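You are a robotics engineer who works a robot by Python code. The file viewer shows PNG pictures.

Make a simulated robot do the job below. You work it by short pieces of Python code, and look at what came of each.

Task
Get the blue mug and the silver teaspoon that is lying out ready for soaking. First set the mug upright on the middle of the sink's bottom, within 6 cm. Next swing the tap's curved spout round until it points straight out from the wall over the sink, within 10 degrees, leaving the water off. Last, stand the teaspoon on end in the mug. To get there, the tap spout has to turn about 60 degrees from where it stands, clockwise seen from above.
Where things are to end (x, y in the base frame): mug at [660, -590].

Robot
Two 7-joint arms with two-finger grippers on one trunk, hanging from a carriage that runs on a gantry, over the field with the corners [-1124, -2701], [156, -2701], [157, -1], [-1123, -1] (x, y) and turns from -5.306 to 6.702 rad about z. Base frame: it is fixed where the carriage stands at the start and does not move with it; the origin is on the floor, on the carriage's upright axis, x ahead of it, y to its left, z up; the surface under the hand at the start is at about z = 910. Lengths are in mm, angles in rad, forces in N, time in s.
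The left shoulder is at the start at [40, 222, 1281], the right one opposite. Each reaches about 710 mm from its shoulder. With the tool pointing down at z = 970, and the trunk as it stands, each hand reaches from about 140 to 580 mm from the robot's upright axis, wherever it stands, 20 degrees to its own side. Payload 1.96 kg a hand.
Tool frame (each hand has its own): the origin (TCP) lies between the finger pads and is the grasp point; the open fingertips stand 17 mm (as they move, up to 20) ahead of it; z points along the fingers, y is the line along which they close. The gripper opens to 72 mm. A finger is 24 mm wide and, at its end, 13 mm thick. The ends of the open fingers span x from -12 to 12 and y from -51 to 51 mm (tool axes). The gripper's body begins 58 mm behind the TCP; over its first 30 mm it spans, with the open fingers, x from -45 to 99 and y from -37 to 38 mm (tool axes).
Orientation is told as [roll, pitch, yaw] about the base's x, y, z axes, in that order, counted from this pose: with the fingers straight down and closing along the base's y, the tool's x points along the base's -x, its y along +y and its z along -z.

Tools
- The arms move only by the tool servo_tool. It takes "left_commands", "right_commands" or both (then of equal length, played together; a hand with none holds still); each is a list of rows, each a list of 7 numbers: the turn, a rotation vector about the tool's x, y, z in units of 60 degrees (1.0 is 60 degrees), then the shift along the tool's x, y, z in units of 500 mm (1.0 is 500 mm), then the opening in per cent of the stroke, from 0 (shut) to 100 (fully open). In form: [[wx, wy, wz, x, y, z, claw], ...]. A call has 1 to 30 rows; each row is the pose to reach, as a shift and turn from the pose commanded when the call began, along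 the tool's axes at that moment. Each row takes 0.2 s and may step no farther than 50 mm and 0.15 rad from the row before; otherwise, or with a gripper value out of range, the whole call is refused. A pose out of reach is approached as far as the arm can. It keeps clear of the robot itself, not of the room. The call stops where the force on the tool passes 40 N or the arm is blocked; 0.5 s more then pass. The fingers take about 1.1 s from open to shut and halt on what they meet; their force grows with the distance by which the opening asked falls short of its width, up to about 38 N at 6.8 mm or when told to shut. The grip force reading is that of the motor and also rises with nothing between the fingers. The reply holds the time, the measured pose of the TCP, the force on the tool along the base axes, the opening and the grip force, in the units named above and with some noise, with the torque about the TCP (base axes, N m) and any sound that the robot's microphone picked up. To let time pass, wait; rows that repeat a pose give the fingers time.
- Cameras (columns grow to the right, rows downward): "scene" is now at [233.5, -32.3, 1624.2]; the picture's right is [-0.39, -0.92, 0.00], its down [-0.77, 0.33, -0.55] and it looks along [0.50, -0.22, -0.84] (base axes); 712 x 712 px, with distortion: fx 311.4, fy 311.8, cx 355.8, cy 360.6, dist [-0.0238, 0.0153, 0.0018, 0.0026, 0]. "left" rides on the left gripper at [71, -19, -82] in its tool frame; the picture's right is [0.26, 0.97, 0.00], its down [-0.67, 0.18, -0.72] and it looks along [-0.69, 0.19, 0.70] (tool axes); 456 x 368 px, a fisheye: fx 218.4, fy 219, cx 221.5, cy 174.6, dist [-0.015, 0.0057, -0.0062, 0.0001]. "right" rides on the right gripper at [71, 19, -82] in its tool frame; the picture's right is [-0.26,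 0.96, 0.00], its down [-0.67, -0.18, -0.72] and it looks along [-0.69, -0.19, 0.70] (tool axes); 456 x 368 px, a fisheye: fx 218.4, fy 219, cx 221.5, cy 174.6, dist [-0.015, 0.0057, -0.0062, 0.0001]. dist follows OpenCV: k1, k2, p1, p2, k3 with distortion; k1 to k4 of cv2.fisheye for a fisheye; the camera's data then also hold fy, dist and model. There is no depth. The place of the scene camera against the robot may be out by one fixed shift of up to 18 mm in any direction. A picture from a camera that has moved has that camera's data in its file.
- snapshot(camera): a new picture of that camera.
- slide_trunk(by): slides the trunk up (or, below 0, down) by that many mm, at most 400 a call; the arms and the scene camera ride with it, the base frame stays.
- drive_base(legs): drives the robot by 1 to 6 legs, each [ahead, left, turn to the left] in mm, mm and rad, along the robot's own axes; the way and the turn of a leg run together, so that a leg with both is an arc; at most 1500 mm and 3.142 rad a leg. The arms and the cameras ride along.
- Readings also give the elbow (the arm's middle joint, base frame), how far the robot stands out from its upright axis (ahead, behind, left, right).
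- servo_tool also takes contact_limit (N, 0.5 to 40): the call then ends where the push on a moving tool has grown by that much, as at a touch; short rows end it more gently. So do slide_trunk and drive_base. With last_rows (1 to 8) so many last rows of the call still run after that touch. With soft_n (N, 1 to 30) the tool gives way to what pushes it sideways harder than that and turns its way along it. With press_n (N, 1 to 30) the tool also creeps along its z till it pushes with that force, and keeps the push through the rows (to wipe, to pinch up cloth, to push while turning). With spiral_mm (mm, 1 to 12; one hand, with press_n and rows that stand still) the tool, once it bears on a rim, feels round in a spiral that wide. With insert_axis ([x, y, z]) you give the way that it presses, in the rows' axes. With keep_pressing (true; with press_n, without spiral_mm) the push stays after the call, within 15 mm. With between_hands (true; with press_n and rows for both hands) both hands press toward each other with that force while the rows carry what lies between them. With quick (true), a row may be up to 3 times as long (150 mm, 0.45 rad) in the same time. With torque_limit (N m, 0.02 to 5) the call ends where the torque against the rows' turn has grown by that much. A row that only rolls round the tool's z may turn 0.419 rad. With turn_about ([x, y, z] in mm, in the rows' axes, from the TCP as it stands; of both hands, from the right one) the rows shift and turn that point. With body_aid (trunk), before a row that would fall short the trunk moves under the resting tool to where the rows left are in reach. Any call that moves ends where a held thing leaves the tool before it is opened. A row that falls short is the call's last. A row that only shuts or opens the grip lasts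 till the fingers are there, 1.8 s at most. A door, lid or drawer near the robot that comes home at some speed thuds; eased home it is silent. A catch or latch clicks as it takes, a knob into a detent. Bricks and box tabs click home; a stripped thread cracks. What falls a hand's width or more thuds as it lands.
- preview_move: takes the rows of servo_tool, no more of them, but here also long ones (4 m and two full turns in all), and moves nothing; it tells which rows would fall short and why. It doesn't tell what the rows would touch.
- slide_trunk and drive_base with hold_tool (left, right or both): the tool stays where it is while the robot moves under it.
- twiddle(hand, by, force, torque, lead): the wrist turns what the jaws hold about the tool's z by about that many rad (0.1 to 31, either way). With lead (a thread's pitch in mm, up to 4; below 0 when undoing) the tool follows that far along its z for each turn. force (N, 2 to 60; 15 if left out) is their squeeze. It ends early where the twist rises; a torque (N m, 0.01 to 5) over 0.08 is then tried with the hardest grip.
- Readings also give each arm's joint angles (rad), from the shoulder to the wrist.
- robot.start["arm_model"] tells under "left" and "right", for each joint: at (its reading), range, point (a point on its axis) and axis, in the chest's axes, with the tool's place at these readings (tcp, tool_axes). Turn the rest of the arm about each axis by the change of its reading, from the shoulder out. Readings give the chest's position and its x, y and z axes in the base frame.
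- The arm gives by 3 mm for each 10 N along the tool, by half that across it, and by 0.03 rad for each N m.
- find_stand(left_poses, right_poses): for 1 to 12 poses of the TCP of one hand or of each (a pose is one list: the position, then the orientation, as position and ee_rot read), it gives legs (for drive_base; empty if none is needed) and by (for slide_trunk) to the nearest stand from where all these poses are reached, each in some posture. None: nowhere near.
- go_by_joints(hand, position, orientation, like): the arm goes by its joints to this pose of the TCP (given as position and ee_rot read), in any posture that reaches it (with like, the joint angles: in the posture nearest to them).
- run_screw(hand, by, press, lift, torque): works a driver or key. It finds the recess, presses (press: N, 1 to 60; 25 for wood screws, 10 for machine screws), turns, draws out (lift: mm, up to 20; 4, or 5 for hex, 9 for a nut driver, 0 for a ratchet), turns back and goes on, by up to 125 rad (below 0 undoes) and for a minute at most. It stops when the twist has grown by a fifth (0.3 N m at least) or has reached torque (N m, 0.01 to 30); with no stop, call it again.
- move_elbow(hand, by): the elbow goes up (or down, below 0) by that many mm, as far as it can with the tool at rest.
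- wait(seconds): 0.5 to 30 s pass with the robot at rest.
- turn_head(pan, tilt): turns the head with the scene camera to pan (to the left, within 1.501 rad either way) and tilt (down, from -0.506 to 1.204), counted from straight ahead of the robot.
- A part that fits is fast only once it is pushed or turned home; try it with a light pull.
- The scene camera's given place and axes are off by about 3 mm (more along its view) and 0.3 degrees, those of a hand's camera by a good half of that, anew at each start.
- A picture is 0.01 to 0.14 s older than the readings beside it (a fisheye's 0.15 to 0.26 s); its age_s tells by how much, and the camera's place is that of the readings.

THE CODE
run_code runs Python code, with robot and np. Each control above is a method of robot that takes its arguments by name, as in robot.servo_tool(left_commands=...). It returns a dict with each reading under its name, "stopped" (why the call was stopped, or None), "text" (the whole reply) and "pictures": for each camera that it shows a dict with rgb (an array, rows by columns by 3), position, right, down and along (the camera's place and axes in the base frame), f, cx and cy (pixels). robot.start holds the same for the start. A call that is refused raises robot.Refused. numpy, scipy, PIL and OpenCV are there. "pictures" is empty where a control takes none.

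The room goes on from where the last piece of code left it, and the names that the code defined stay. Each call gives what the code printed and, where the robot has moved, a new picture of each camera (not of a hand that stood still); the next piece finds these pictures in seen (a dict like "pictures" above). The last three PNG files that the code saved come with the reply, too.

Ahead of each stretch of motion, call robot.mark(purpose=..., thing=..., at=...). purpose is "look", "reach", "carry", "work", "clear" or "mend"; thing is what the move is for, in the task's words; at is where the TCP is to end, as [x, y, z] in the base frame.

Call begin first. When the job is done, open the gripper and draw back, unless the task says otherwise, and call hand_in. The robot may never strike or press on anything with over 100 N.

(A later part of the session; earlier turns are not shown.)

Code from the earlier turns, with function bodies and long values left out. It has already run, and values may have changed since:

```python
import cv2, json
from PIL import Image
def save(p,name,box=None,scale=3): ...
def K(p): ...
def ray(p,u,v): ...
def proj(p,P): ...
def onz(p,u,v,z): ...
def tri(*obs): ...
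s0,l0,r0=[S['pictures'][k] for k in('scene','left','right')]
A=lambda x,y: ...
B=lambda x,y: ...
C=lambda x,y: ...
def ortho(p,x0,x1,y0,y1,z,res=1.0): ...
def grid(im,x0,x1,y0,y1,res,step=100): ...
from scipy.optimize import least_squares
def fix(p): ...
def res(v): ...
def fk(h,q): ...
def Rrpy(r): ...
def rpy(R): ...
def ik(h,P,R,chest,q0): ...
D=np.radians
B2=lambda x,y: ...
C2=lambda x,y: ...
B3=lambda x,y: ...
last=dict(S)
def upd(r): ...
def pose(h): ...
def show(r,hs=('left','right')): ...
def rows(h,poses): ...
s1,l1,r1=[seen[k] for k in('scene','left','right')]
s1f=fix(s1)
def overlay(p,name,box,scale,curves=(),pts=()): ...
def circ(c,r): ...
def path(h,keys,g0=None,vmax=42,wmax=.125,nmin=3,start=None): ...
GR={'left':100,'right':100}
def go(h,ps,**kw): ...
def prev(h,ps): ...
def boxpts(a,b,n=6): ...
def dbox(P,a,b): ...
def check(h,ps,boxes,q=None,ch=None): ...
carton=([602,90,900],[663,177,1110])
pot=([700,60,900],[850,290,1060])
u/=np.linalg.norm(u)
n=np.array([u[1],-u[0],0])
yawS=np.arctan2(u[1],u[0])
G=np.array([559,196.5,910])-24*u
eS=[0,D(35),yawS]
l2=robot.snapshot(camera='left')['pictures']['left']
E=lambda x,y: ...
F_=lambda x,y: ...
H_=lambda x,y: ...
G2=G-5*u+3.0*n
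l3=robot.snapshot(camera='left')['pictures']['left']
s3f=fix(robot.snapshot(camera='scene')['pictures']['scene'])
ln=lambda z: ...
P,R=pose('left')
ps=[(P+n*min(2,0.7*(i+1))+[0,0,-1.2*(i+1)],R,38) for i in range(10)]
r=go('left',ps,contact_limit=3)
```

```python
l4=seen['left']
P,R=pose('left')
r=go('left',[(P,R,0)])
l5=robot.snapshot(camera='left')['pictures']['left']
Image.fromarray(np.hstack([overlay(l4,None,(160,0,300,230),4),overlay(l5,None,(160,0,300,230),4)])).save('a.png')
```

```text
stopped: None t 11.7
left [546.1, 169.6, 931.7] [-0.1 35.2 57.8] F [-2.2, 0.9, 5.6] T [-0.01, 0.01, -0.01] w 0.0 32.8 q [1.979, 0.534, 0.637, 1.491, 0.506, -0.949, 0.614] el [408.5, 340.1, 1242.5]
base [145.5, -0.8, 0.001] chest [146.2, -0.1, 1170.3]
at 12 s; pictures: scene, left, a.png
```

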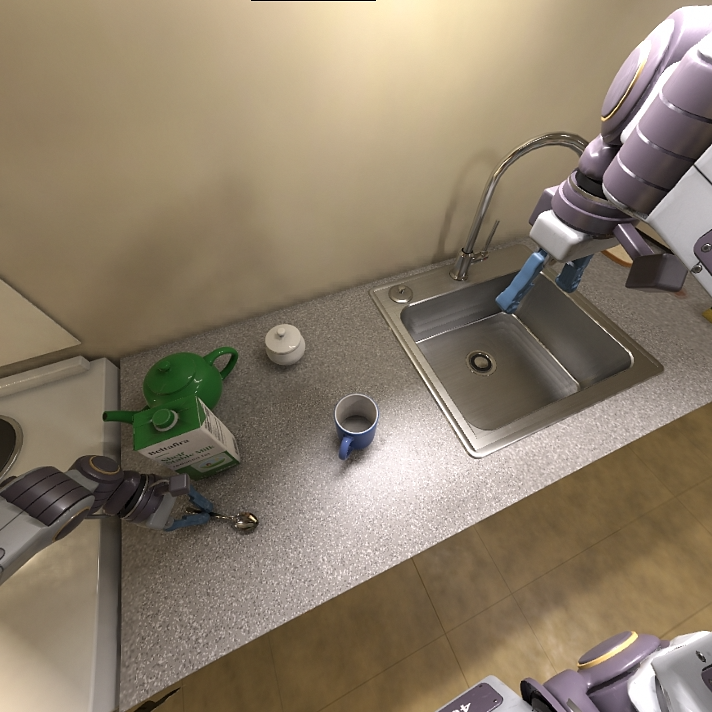

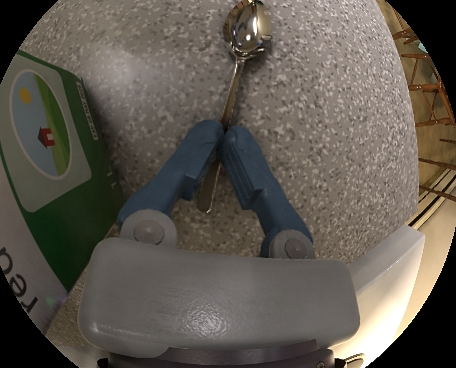

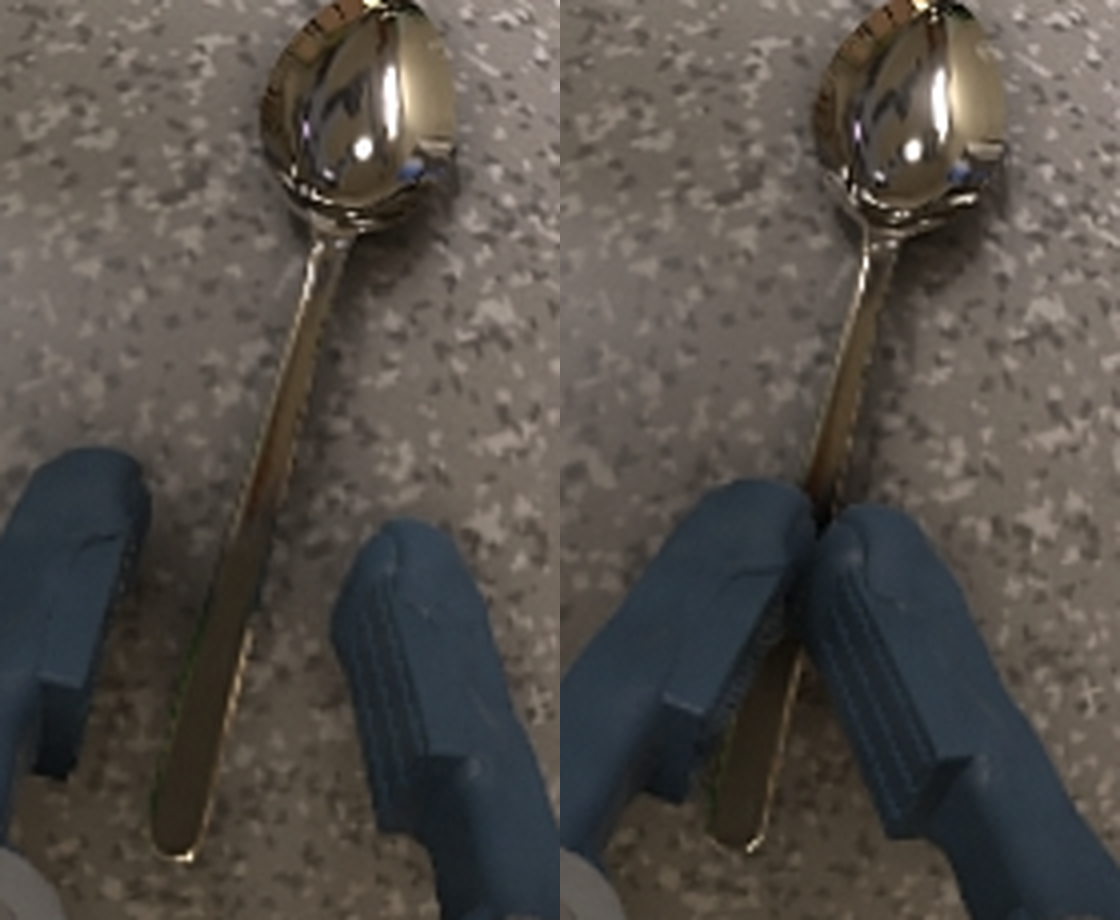

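```python
def strip(p,z=910,a0=-125,a1=45,w=32,res=.15,off=(0,0)):
    A_,N_=np.meshgrid(np.arange(a0,a1,res),np.arange(-w,w,res))
    X=np.array([G[0],G[1],z])+(A_[...,None]+off[0])*u+(N_[...,None]+3+off[1])*n
    uv=proj(p,X.reshape(-1,3)).astype(np.float32)
    return cv2.remap(np.asarray(p['rgb']).astype(np.uint8),uv[:,0].reshape(A_.shape),uv[:,1].reshape(A_.shape),cv2.INTER_CUBIC)
def gray(i): return cv2.cvtColor(i,cv2.COLOR_RGB2GRAY).astype(np.float32)
def offs(p,ref,a0,a1,n0,z=910,sg=2):
    hp=lambda i:cv2.GaussianBlur(i,(0,0),sg)-cv2.GaussianBlur(i,(0,0),sg*4)
    a=hp(gray(strip(ref,z,a0,a1,14,.25,(0,n0))));b=hp(gray(strip(p,z,a0-8,a1+8,22,.25,(0,n0))))
    m=cv2.matchTemplate(b,a,cv2.TM_CCOEFF_NORMED);_,mx,_,loc=cv2.minMaxLoc(m);return round(mx,2),(loc[0]-32)*.25,(loc[1]-32)*.25
for nm,p in dict(l2=l2,l4=l4,s1=s1f,l1=l1,l0=l0,r0=r0).items():
    c=np.array(p['position'])-G
    print(nm,(round(c@u),round(c@n),round(c[2])),[offs(p,l3,*k,sg=2 if nm in('l2','l4') else 4) for k in((-110,-60,-35),(-70,-25,-28),(-70,-25,28),(-10,40,-62))])
Image.fromarray(np.vstack([strip(p,w=20) for p in(l3,l2,s1f,l1)])).save('a.png')
overlay(l5,'b.png',(175,105,275,220),9);
overlay(fix(seen['scene']),'c.png',(160,480,265,540),10);
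```

```text
l2 (-10, 3, 176) [(0.93, -2.25, -0.5), (0.92, -1.5, -0.5), (0.9, -1.75, 0.75), (0.1, 6.25, -2.0)]
l4 (-16, 22, 129) [(0.89, -3.0, -1.5), (0.88, -2.0, -1.5), (0.85, -2.25, 0.25), (0.49, -0.75, -2.5)]
s1 (-284, -30, 604) [(0.87, -2.0, -1.75), (0.91, -2.0, -1.75), (0.85, -2.25, -2.0), (0.32, -2.0, -1.5)]
l1 (-217, 15, 417) [(0.83, -3.25, -3.5), (0.85, -3.25, -3.5), (0.77, -3.25, -3.0), (0.26, -3.0, -3.5)]
l0 (-294, -109, 527) [(0.71, -4.25, -3.0), (0.65, -4.0, -3.0), (0.48, -4.75, -2.75), (0.24, 0.0, 7.5)]
r0 (-545, 67, 556) [(0.34, -0.5, -3.75), (0.56, -0.25, -4.0), (0.39, -0.75, -4.25), (0.2, 3.25, 7.0)]
at 12 s; pictures: a.png, b.png, c.png
```

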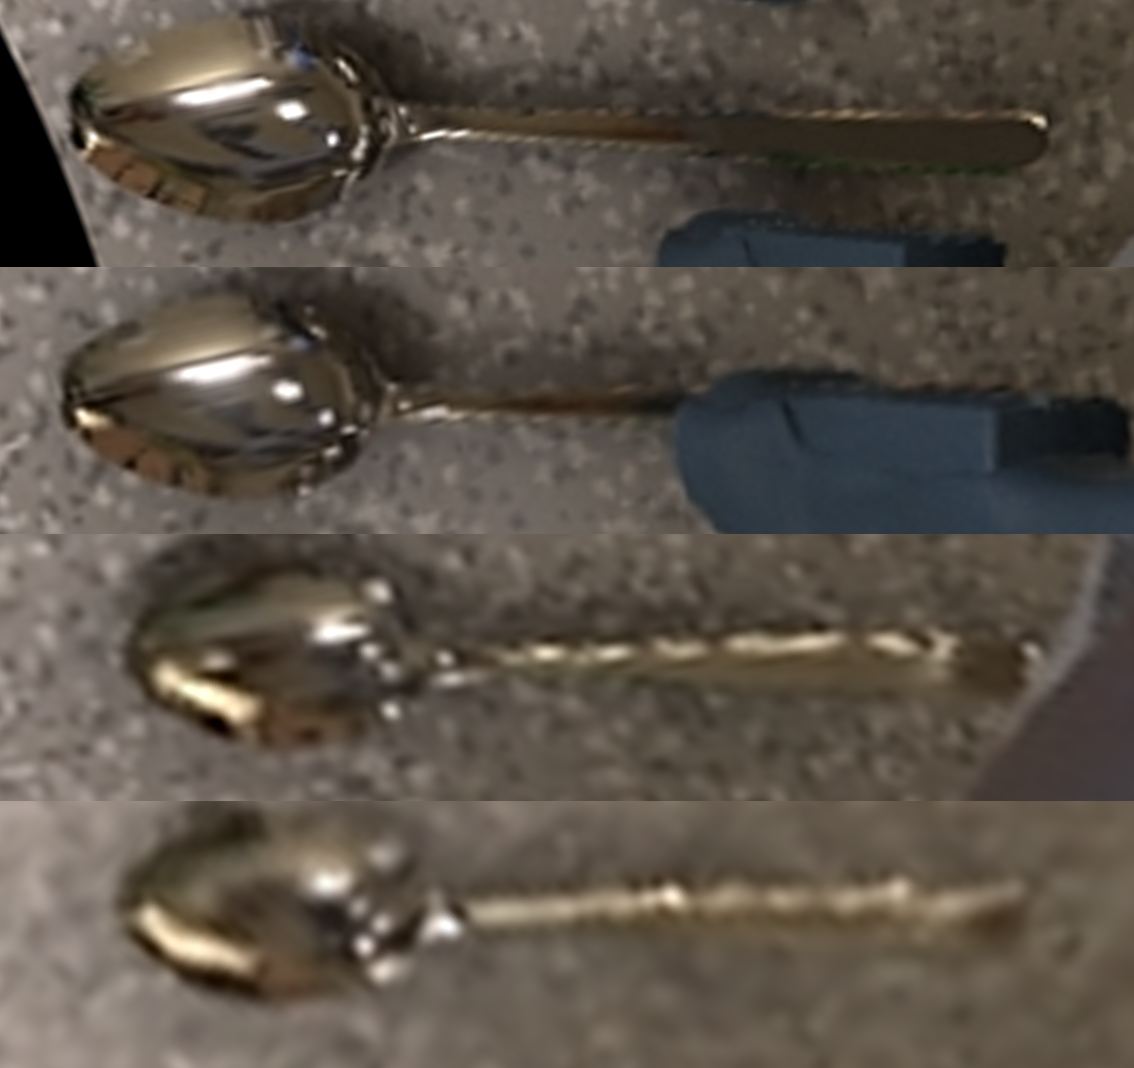

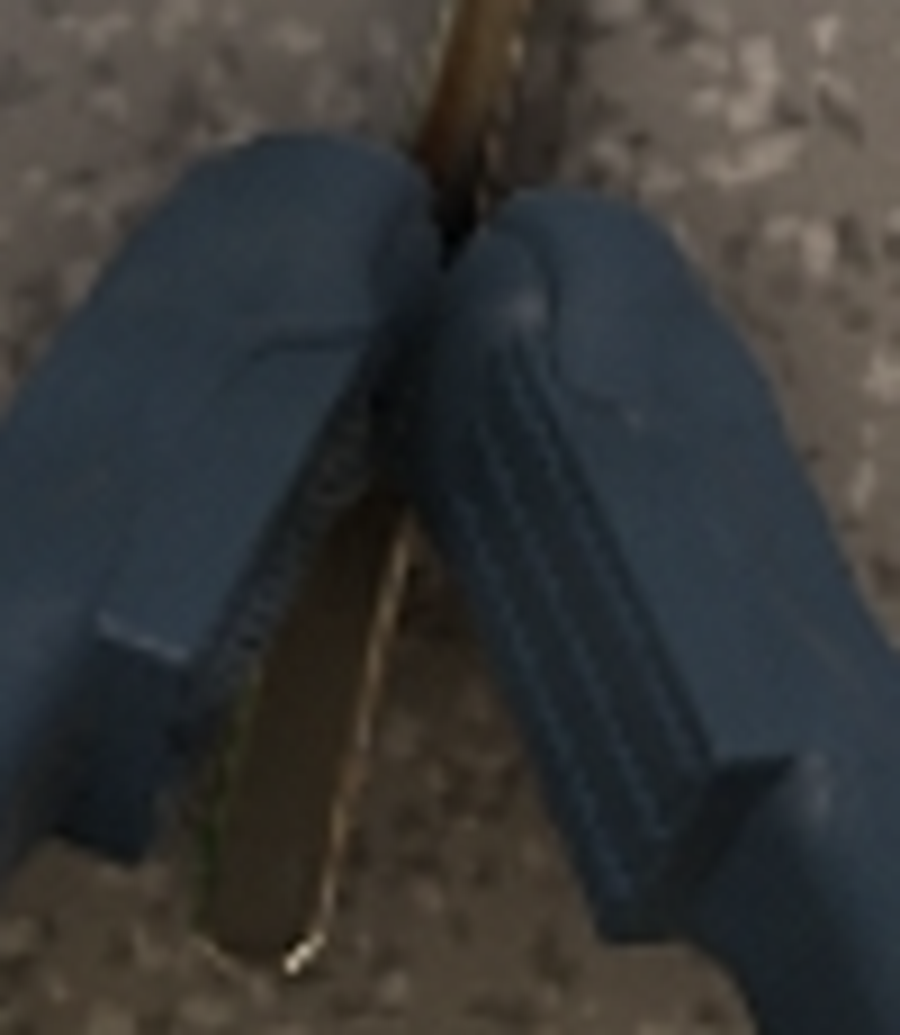

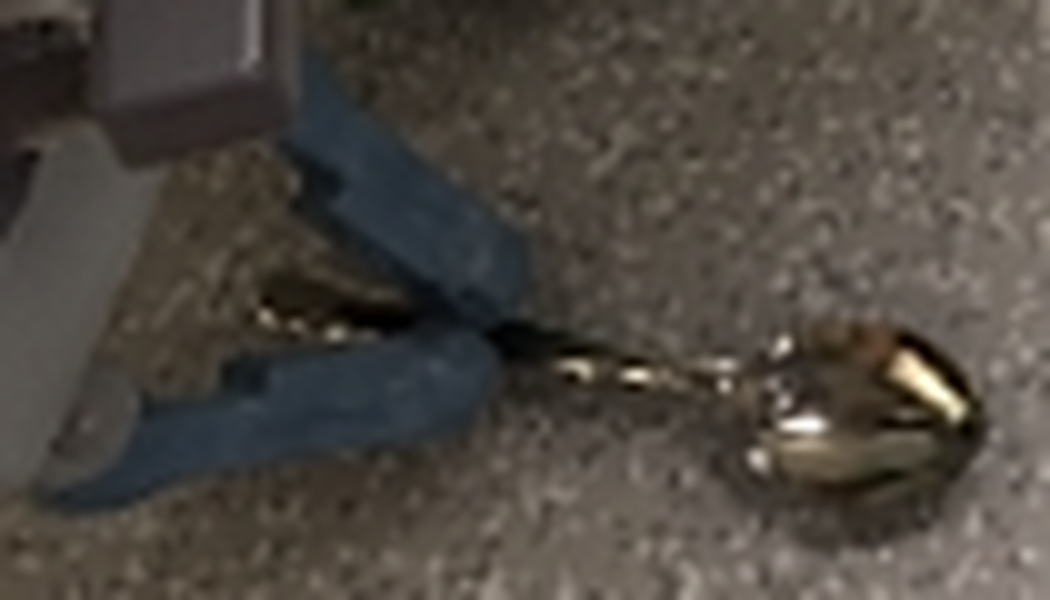

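```python
s5f=fix(seen['scene']);P,R=pose('left')
W=P-173*R[:,2];print('wrist',W)
cl=np.array([[604,176,z] for z in np.linspace(910,1105,8)])
overlay(s5f,'a.png',(20,400,250,560),5,curves=[cl,circ(W,40),circ(P-105*R[:,2],38)],pts=[W,P,P-105*R[:,2],[604,176,W[2]],[604,176,1015]])
print([ (onz(s5f,*q)-P)@n for q in((98,455,1085),(117,460,1075),(145,475,1035),(183,475,1045))])
eS2=[0,D(40),yawS];Pn=np.array([546.4,169.7,927.6])-24*u
check('left',[(Pn,Rrpy(eS2),30)],[carton,pot]);
```

```text
wrist [ 598.903  254.137 1073.101]
[np.float64(33.912036225059374), np.float64(33.27860405096495), np.float64(25.633511522474965), np.float64(33.39574964962766)]
[534. 149. 928.] [ 0. 40. 58.] 30 hand 5 arm 12 err 0.0 [ 1.93  0.55  0.69  1.51  0.47 -0.95  0.65]
at 12 s; pictures: a.png
```

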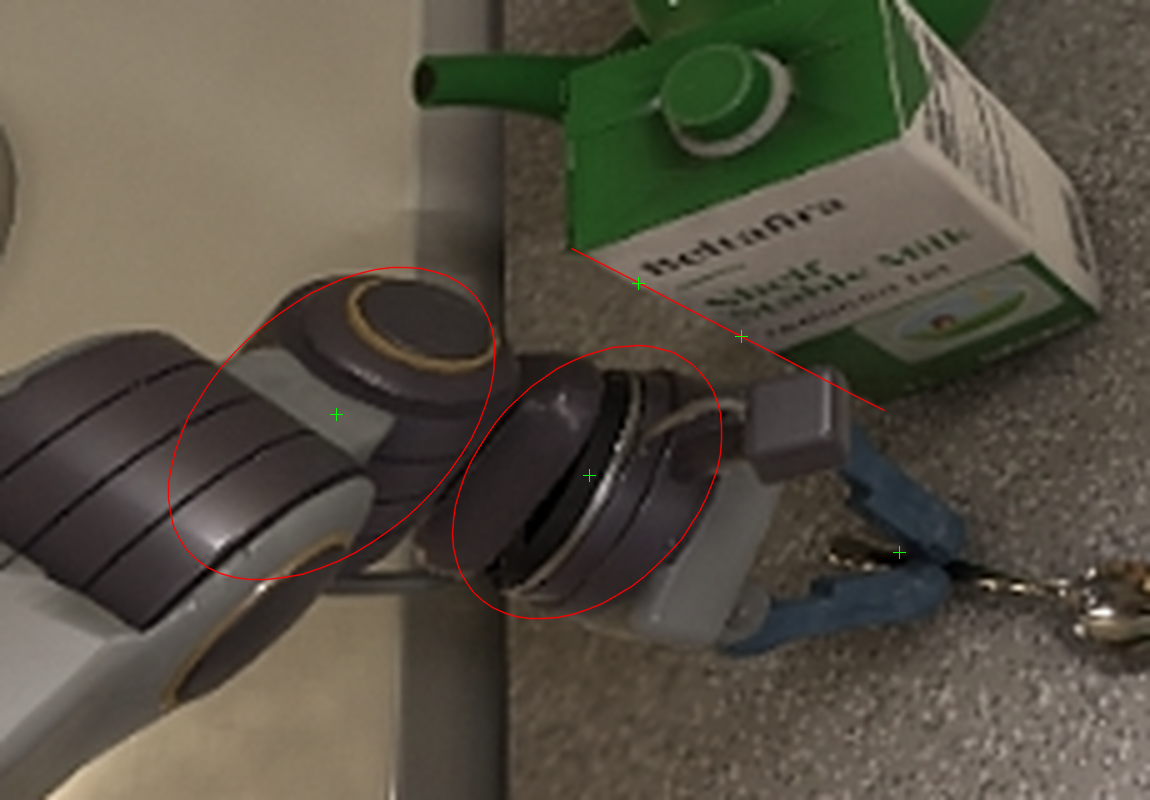

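```python
robot.mark(purpose='mend',thing='silver teaspoon',at=[534,149,929])
last['left_position']=[546.4,169.7,930.1]   # the commanded pose
P,R=pose('left');Pn=np.array([546.4,169.7,927.6])-24*u+0.5*n
ps=[(P,R,28)]+[(P+(Pn-P)*[f,f,0]+[0,0,dz],Rrpy([0,D(35.1+4.9*f),yawS]),28) for f,dz in((.2,1.5),(.55,2),(.87,1),(1,-1),(1,-2.5))]
r=go('left',ps)
l6=robot.snapshot(camera='left')['pictures']['left'];overlay(l6,'a.png',(150,0,310,260),4);
```

```text
stopped: None t 13.9
left [535.2, 148.9, 929.4] [-0.1 39.9 58. ] F [1.1, 1.8, 5.4] T [0.01, 0.0, 0.01] w 19.6 0.0 q [1.929, 0.552, 0.693, 1.517, 0.473, -0.955, 0.656] el [410.9, 344.0, 1233.1]
base [145.5, -0.7, 0.001] chest [146.5, 0.2, 1170.4]
at 14 s; pictures: scene, left, a.png
```

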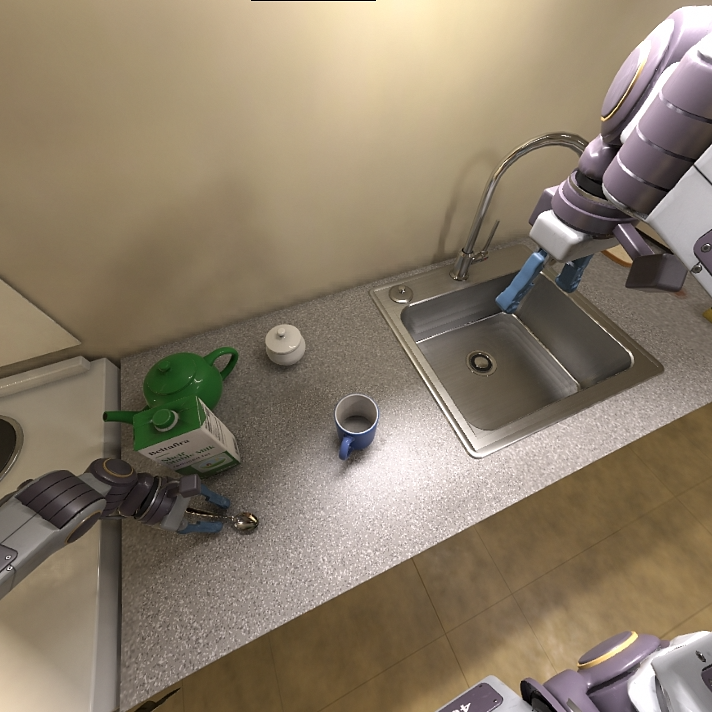

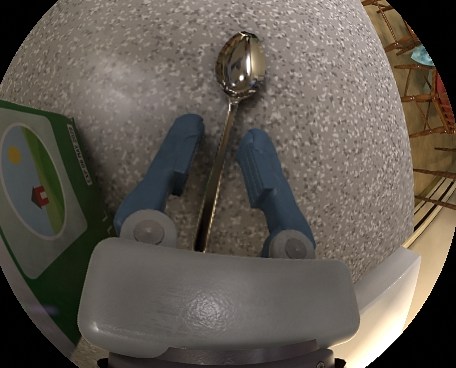

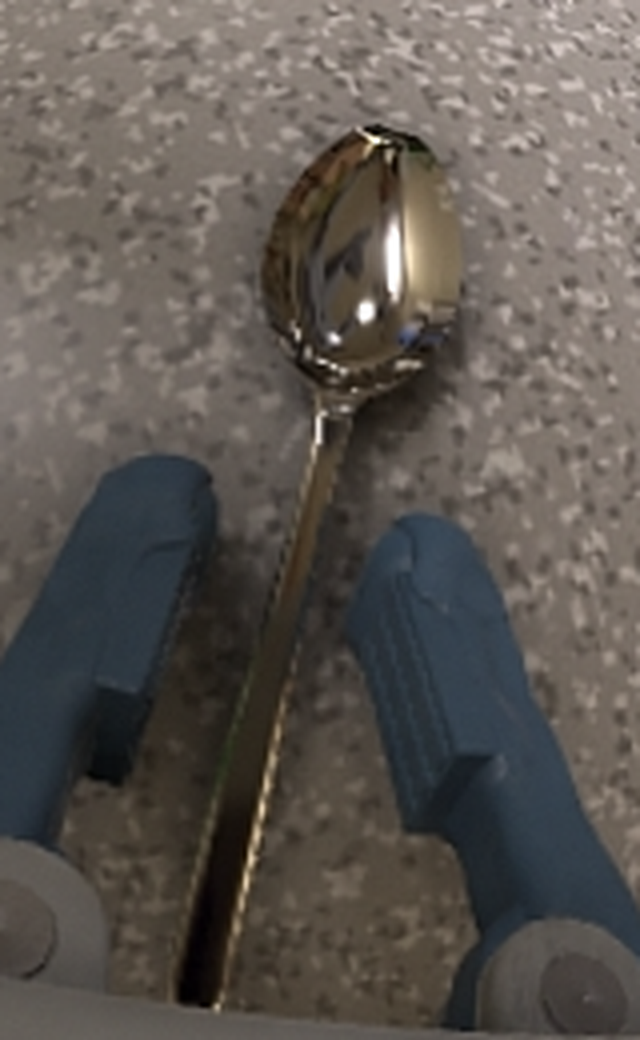

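```python
P,R=pose('left')
r=go('left',[(P,R,0)])
l7=robot.snapshot(camera='left')['pictures']['left']
Image.fromarray(np.hstack([overlay(p,None,(160,0,300,260),4) for p in(l6,l7)])).save('a.png')
```

```text
stopped: None t 14.8
left [534.8, 148.0, 928.4] [ 0.  40.1 57.8] F [-0.6, 0.1, 5.7] T [-0.01, 0.01, 0.02] w 6.0 36.7 q [1.927, 0.552, 0.693, 1.518, 0.471, -0.951, 0.656] el [410.9, 344.0, 1233.1]
base [145.5, -0.8, 0.001] chest [146.2, -0.0, 1170.3]
at 15 s; pictures: scene, left, a.png
```

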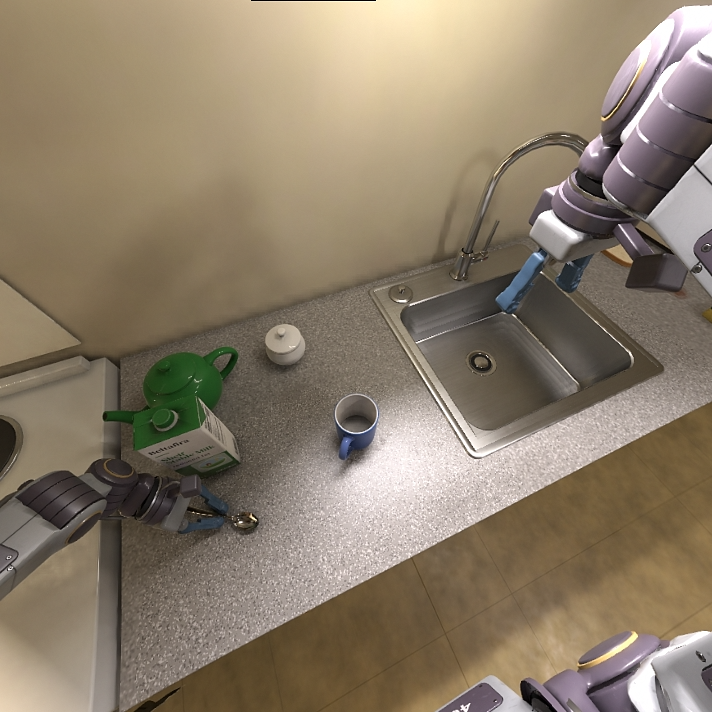

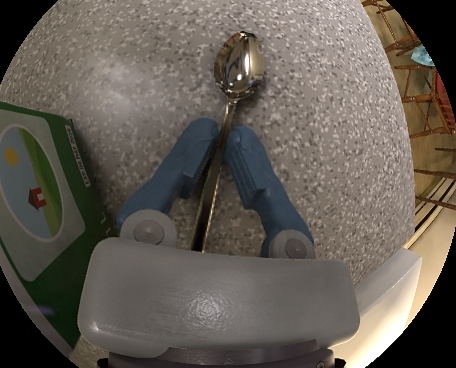

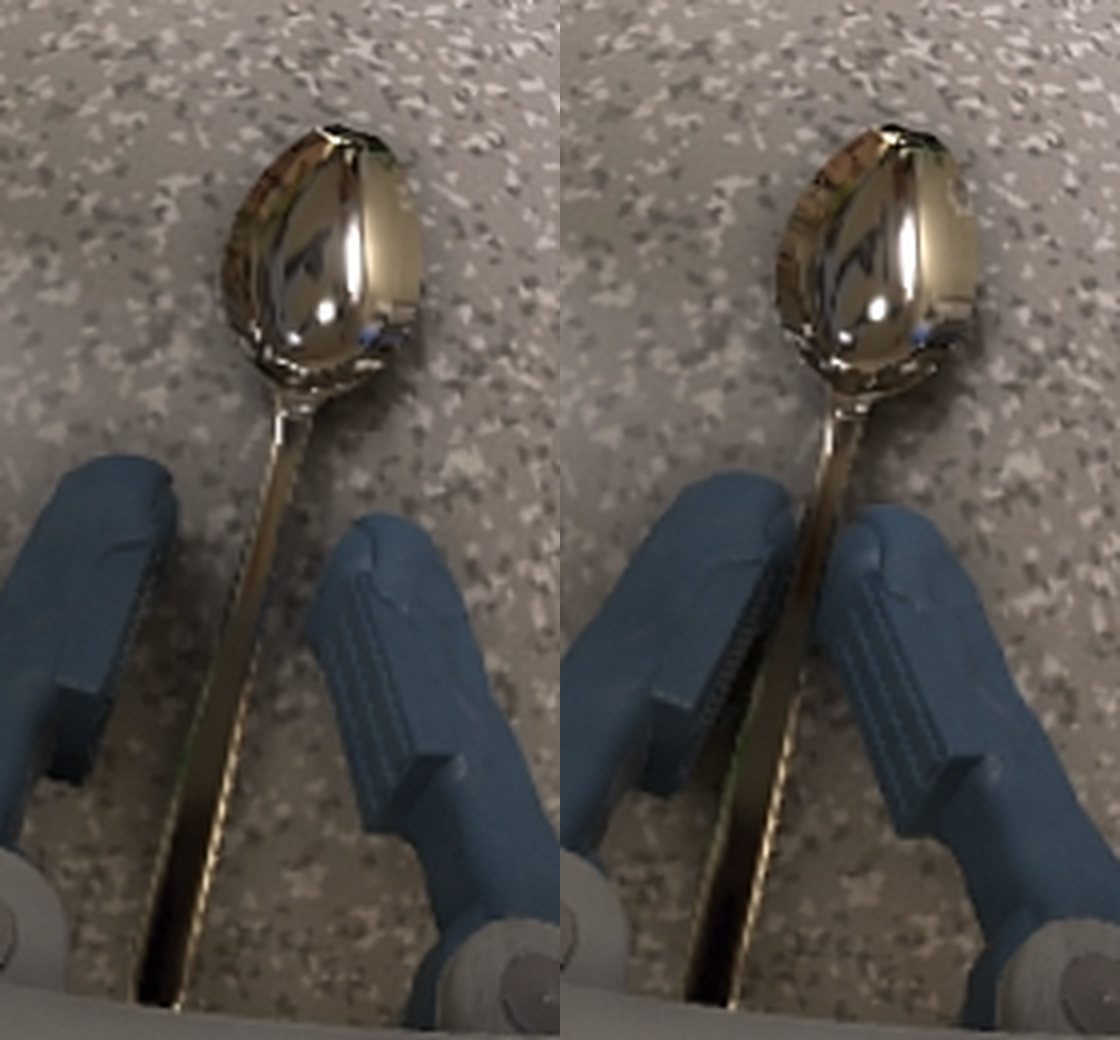

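```python
Pg,Rg=pose('left')
tipW=onz(l7,160+(897-560)/4-.5,126/4-.5,920.5);endW=tipW+138*u;endW[2]=912
tipT=Rg.T@(tipW-Pg);endT=Rg.T@(endW-Pg);print(tipT,endT)
robot.mark(purpose='carry',thing='silver teaspoon',at=[480,170,1070])
ps=path('left',[(Pg+[0,0,12]-1*n,eS2,0),(Pg+[0,0,32]-14*n,eS2,0)],vmax=14)
r=go('left',ps)
l8=robot.snapshot(camera='left')['pictures']['left']
Image.fromarray(np.hstack([overlay(p,None,(160,0,300,260),4) for p in(l7,l8)])).save('a.png')
```

```text
[55.246  1.395 56.862] [-55.778   1.37  -25.539]
stopped: None t 16.2
left [521.9, 155.3, 959.8] [ 0.1 39.9 58. ] F [-0.2, 0.1, 0.4] T [0.03, 0.04, 0.03] w 6.0 36.8 q [2.04, 0.613, 0.688, 1.623, 0.517, -0.962, 0.672] el [397.6, 357.2, 1252.3]
base [145.5, -0.8, 0.001] chest [146.1, -0.2, 1170.3]
at 16 s; pictures: scene, left, a.png
```

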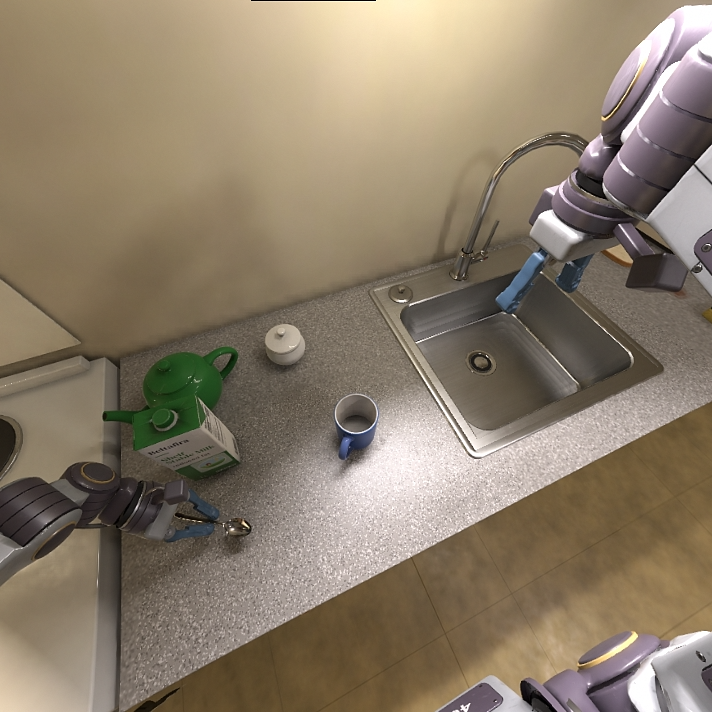

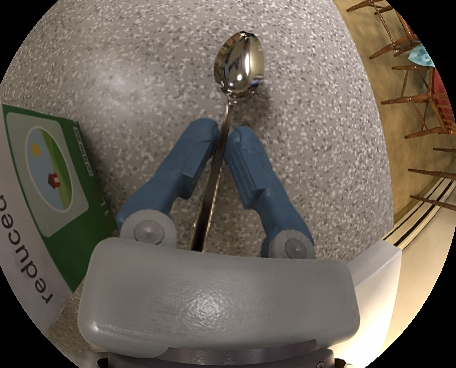

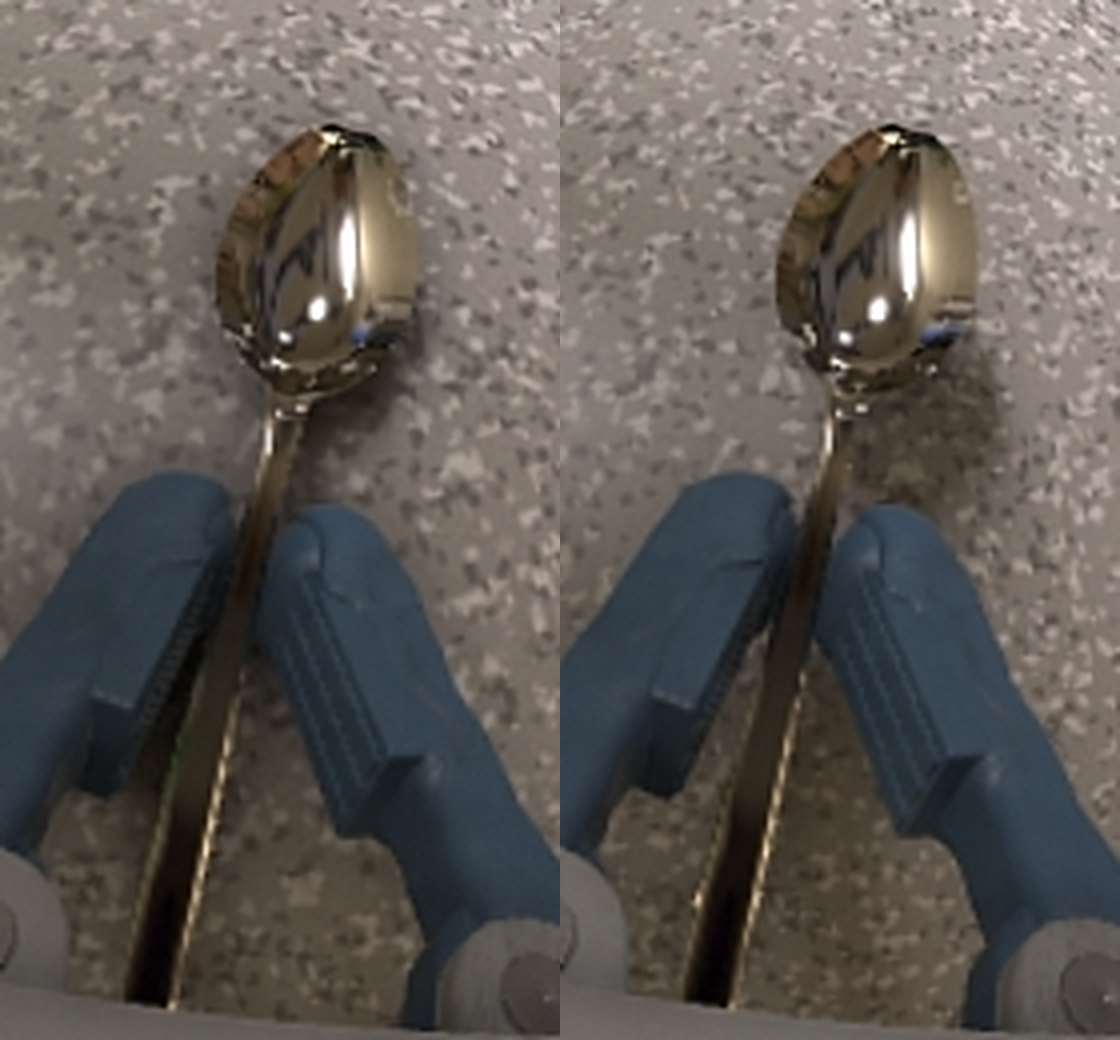

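```python
M=np.array([575,-137,1007.]);Pm=M+[0,-37.5,-15]
psR=path('right',[([570,-190,1110],[0,0,0],52),(Pm+[0,0,50],[0,0,0],45),(Pm,[0,0,0],45)],vmax=36)
psL=path('left',[([495,175,1005],[0,D(27),D(45)],0),([490,190,1045],[0,D(-5),D(0)],0)],wmax=.11,nmin=len(psR))
print(len(psR),len(psL))
check('left',psL,[carton,pot]);print([round(float(dbox(P+R@endT,*carton))) for P,R,g in psL],[round((P+R@tipT)[2]) for P,R,g in psL])
check('right',psR,[carton,pot])
print(robot.preview_move(left_commands=rows('left',psL),right_commands=rows('right',psR))['text'] if len(psR)==len(psL) else '')
```

```text
12 14
[517. 158. 967.] [ 0. 38. 56.] 0 hand 22 arm 20 err 0.0 [ 2.09  0.61  0.67  1.66  0.54 -0.96  0.66]
[508. 165. 981.] [ 0. 35. 53.] 0 hand 29 arm 21 err 0.0 [ 2.18  0.59  0.64  1.72  0.59 -0.95  0.62]
[499. 171. 996.] [ 0. 30. 49.] 0 hand 36 arm 28 err 0.0 [ 2.28  0.57  0.61  1.79  0.63 -0.94  0.56]
[ 495.  175. 1006.] [ 0. 26. 44.] 0 hand 36 arm 35 err 0.0 [ 2.35  0.53  0.59  1.83  0.66 -0.93  0.5 ]
[ 494.  178. 1013.] [ 0. 22. 40.] 0 hand 32 arm 41 err 0.0 [ 2.4   0.49  0.57  1.85  0.68 -0.91  0.44]
[ 493.  181. 1020.] [ 0. 19. 35.] 0 hand 29 arm 49 err 0.0 [ 2.45  0.45  0.56  1.88  0.7  -0.89  0.38]
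[ 492.  183. 1026.] [-0. 15. 30.] 0 hand 32 arm 59 err 0.0 [ 2.49  0.42  0.55  1.92  0.71 -0.85  0.32]
[ 491.  185. 1032.] [ 0. 11. 25.] 0 hand 38 arm 69 err 0.0 [ 2.54  0.4   0.55  1.96  0.71 -0.82  0.26]
[ 491.  187. 1036.] [ 0.  8. 20.] 0 hand 46 arm 79 err 0.0 [ 2.58  0.38  0.54  2.    0.71 -0.77  0.2 ]
[ 490.  188. 1040.] [ 0.  4. 16.] 0 hand 53 arm 88 err 0.0 [ 2.62  0.38  0.54  2.04  0.71 -0.72  0.14]
[ 490.  189. 1043.] [ 0.  1. 10.] 0 hand 59 arm 97 err 0.0 [ 2.66  0.37  0.54  2.08  0.7  -0.67  0.08]
[ 490.  190. 1044.] [ 0. -2.  5.] 0 hand 66 arm 105 err 0.0 [ 2.69  0.38  0.53  2.13  0.69 -0.61  0.01]
[ 490.  190. 1045.] [ 0. -4.  2.] 0 hand 70 arm 110 err 0.0 [ 2.71  0.39  0.53  2.16  0.68 -0.57 -0.04]
[ 490.  190. 1045.] [ 0. -5. -0.] 0 hand 72 arm 112 err 0.0 [ 2.71  0.39  0.53  2.17  0.68 -0.55 -0.06]
[62, 69, 76, 77, 75, 72, 70, 67, 65, 63, 61, 61, 60, 60] [956, 966, 975, 980, 982, 984, 986, 987, 987, 987, 987, 986, 984, 984]
[ 534. -330. 1270.] [0. 0. 0.] 97 hand 421 arm 475 err 0.0 [ 2.87  0.06 -0.21  1.29  0.46 -1.58 -0.68]
[ 540. -307. 1255.] [0. 0. 0.] 90 hand 393 arm 455 err 0.0 [ 2.88  0.06 -0.11  1.35  0.5  -1.52 -0.62]
[ 546. -280. 1235.] [0. 0. 0.] 82 hand 360 arm 423 err 0.0 [ 2.87  0.07  0.    1.42  0.53 -1.43 -0.54]
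[ 553. -255. 1212.] [0. 0. 0.] 74 hand 328 arm 389 err 0.0 [ 2.85  0.09  0.11  1.48  0.55 -1.35 -0.46]
[ 558. -232. 1186.] [0. 0. 0.] 67 hand 299 arm 355 err 0.0 [ 2.81  0.11  0.2   1.53  0.56 -1.26 -0.38]
[ 564. -213. 1158.] [0. 0. 0.] 60 hand 273 arm 322 err 0.0 [ 2.76  0.12  0.28  1.58  0.55 -1.16 -0.3 ]
[ 568. -197. 1127.] [0. 0. 0.] 55 hand 253 arm 291 err 0.0 [ 2.69  0.13  0.33  1.61  0.54 -1.07 -0.23]
[ 572. -185. 1095.] [0. 0. 0.] 50 hand 240 arm 263 err 0.0 [ 2.62  0.13  0.37  1.64  0.53 -0.97 -0.18]
[ 574. -176. 1061.] [0. 0. 0.] 46 hand 222 arm 240 err 0.0 [ 2.54  0.13  0.39  1.66  0.51 -0.88 -0.14]
[ 575. -174. 1027.] [0. 0. 0.] 45 hand 214 arm 226 err 0.0 [ 2.46  0.13  0.39  1.68  0.49 -0.78 -0.12]
[ 575. -174. 1004.] [0. 0. 0.] 45 hand 212 arm 219 err 0.0 [ 2.41  0.13  0.39  1.69  0.48 -0.72 -0.11]
[ 575. -174.  992.] [0. 0. 0.] 45 hand 212 arm 217 err 0.0 [ 2.38  0.13  0.39  1.69  0.47 -0.69 -0.11]
at 16 s; pictures: none, as the robot has not moved
```

```python
psR=path('right',[([570,-190,1110],[0,0,0],52),(Pm+[0,0,50],[0,0,0],45),(Pm,[0,0,0],45)],vmax=36,nmin=14)
print(robot.preview_move(left_commands=rows('left',psL),right_commands=rows('right',psR))['text'])
robot.mark(purpose='reach',thing='blue mug',at=[float(v) for v in Pm])
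r=upd(robot.servo_tool(left_commands=rows('left',psL),right_commands=rows('right',psR)));GR['right']=45;show(r)
r2=robot.snapshot(camera='right')['pictures']['right']
overlay(r2,'a.png',(130,0,400,260),4,curves=[circ(M,37.5)]);
```

```text
every row is in reach
stopped: None t 19.7
left [489.5, 190.3, 1045.5] [-0.1 -4.9 -0.1] F [0.2, 0.3, 0.0] T [0.04, -0.01, 0.03] w 6.0 36.6 q [2.726, 0.38, 0.506, 2.176, 0.648, -0.546, -0.056] el [310.2, 308.2, 1385.5]
right [576.5, -171.0, 991.3] [ 0.1  0.1 -0.1] F [0.6, -0.3, -0.2] T [0.01, 0.01, 0.04] w 34.2 0.1 q [2.374, 0.127, 0.393, 1.689, 0.471, -0.691, -0.103] el [385.4, -245.7, 1342.4]
base [145.5, -0.8, 0.001] chest [146.1, -0.2, 1170.3]
at 20 s; pictures: scene, right, left, a.png
```

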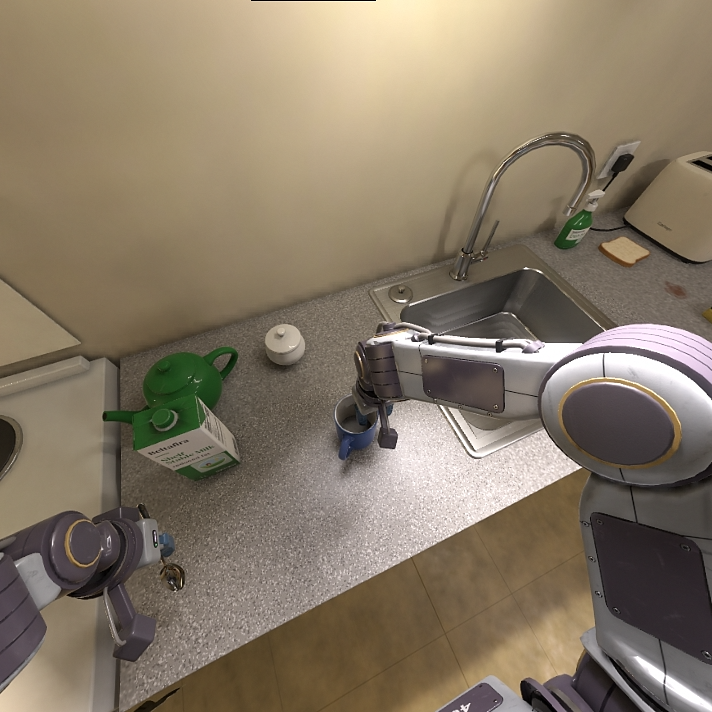

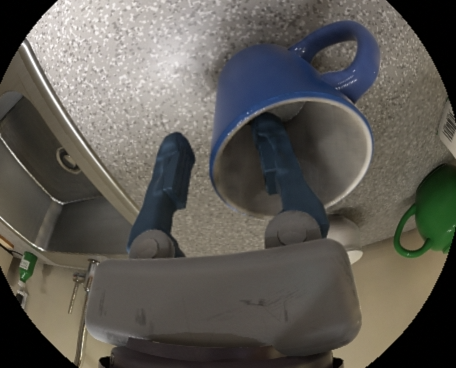

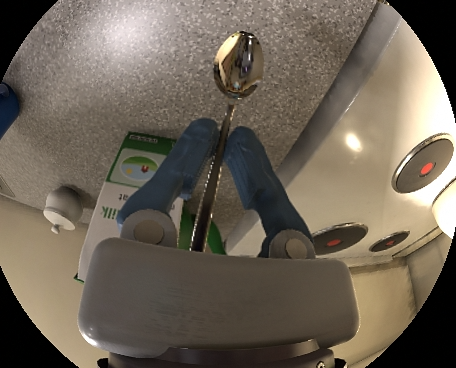

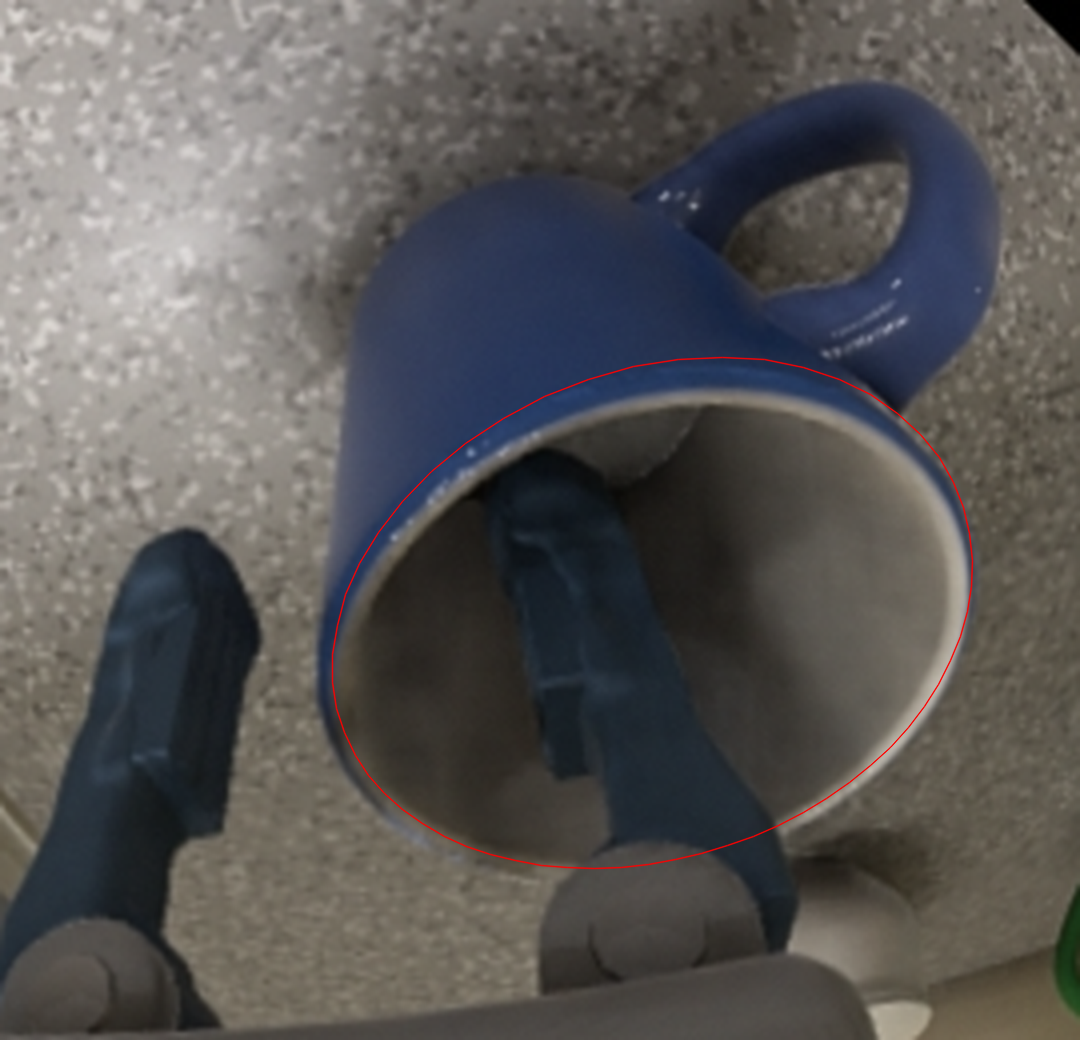

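```python
pr2=[(130+x/4-.5,y/4-.5) for x,y in[(338,670),(375,570),(470,478),(600,410),(720,392),(850,412),(930,480),(960,570),(940,670),(870,765),(800,822),(440,848),(365,775)]]
for z in(1005,1007,1009):
    f=least_squares(lambda v:[np.linalg.norm(onz(r2,*q,z)[:2]-v[:2])-v[2] for q in pr2],[575,-137,37]);print(z,f.x,np.abs(f.fun).max())
P,R=pose('right');Pm=np.array([578,-174,991.3]);Rd=Rrpy([0,0,0])
r=go('right',[((P+Pm)/2,Rd,32),(Pm,Rd,18),(Pm,Rd,0)])
r3=robot.snapshot(camera='right')['pictures']['right']
overlay(r3,'a.png',(130,0,400,260),4,curves=[circ([578,-137,1007],37)]);
```

```text
1005 [ 579.957 -137.222   38.183] 0.8224019985452742
1007 [ 577.744 -137.68    37.06 ] 0.7982137059501468
1009 [ 575.53  -138.139   35.937] 0.7740252845769646
stopped: None t 21.3
right [576.1, -177.4, 990.2] [-0.1 -0.4 -0.2] F [0.2, 0.1, -0.3] T [0.0, -0.03, -0.01] w 5.4 36.5 q [2.377, 0.134, 0.384, 1.695, 0.469, -0.681, -0.11] el [385.1, -249.3, 1339.1]
base [145.5, -0.8, 0.001] chest [146.1, -0.2, 1170.3]
at 21 s; pictures: scene, right, a.png
```

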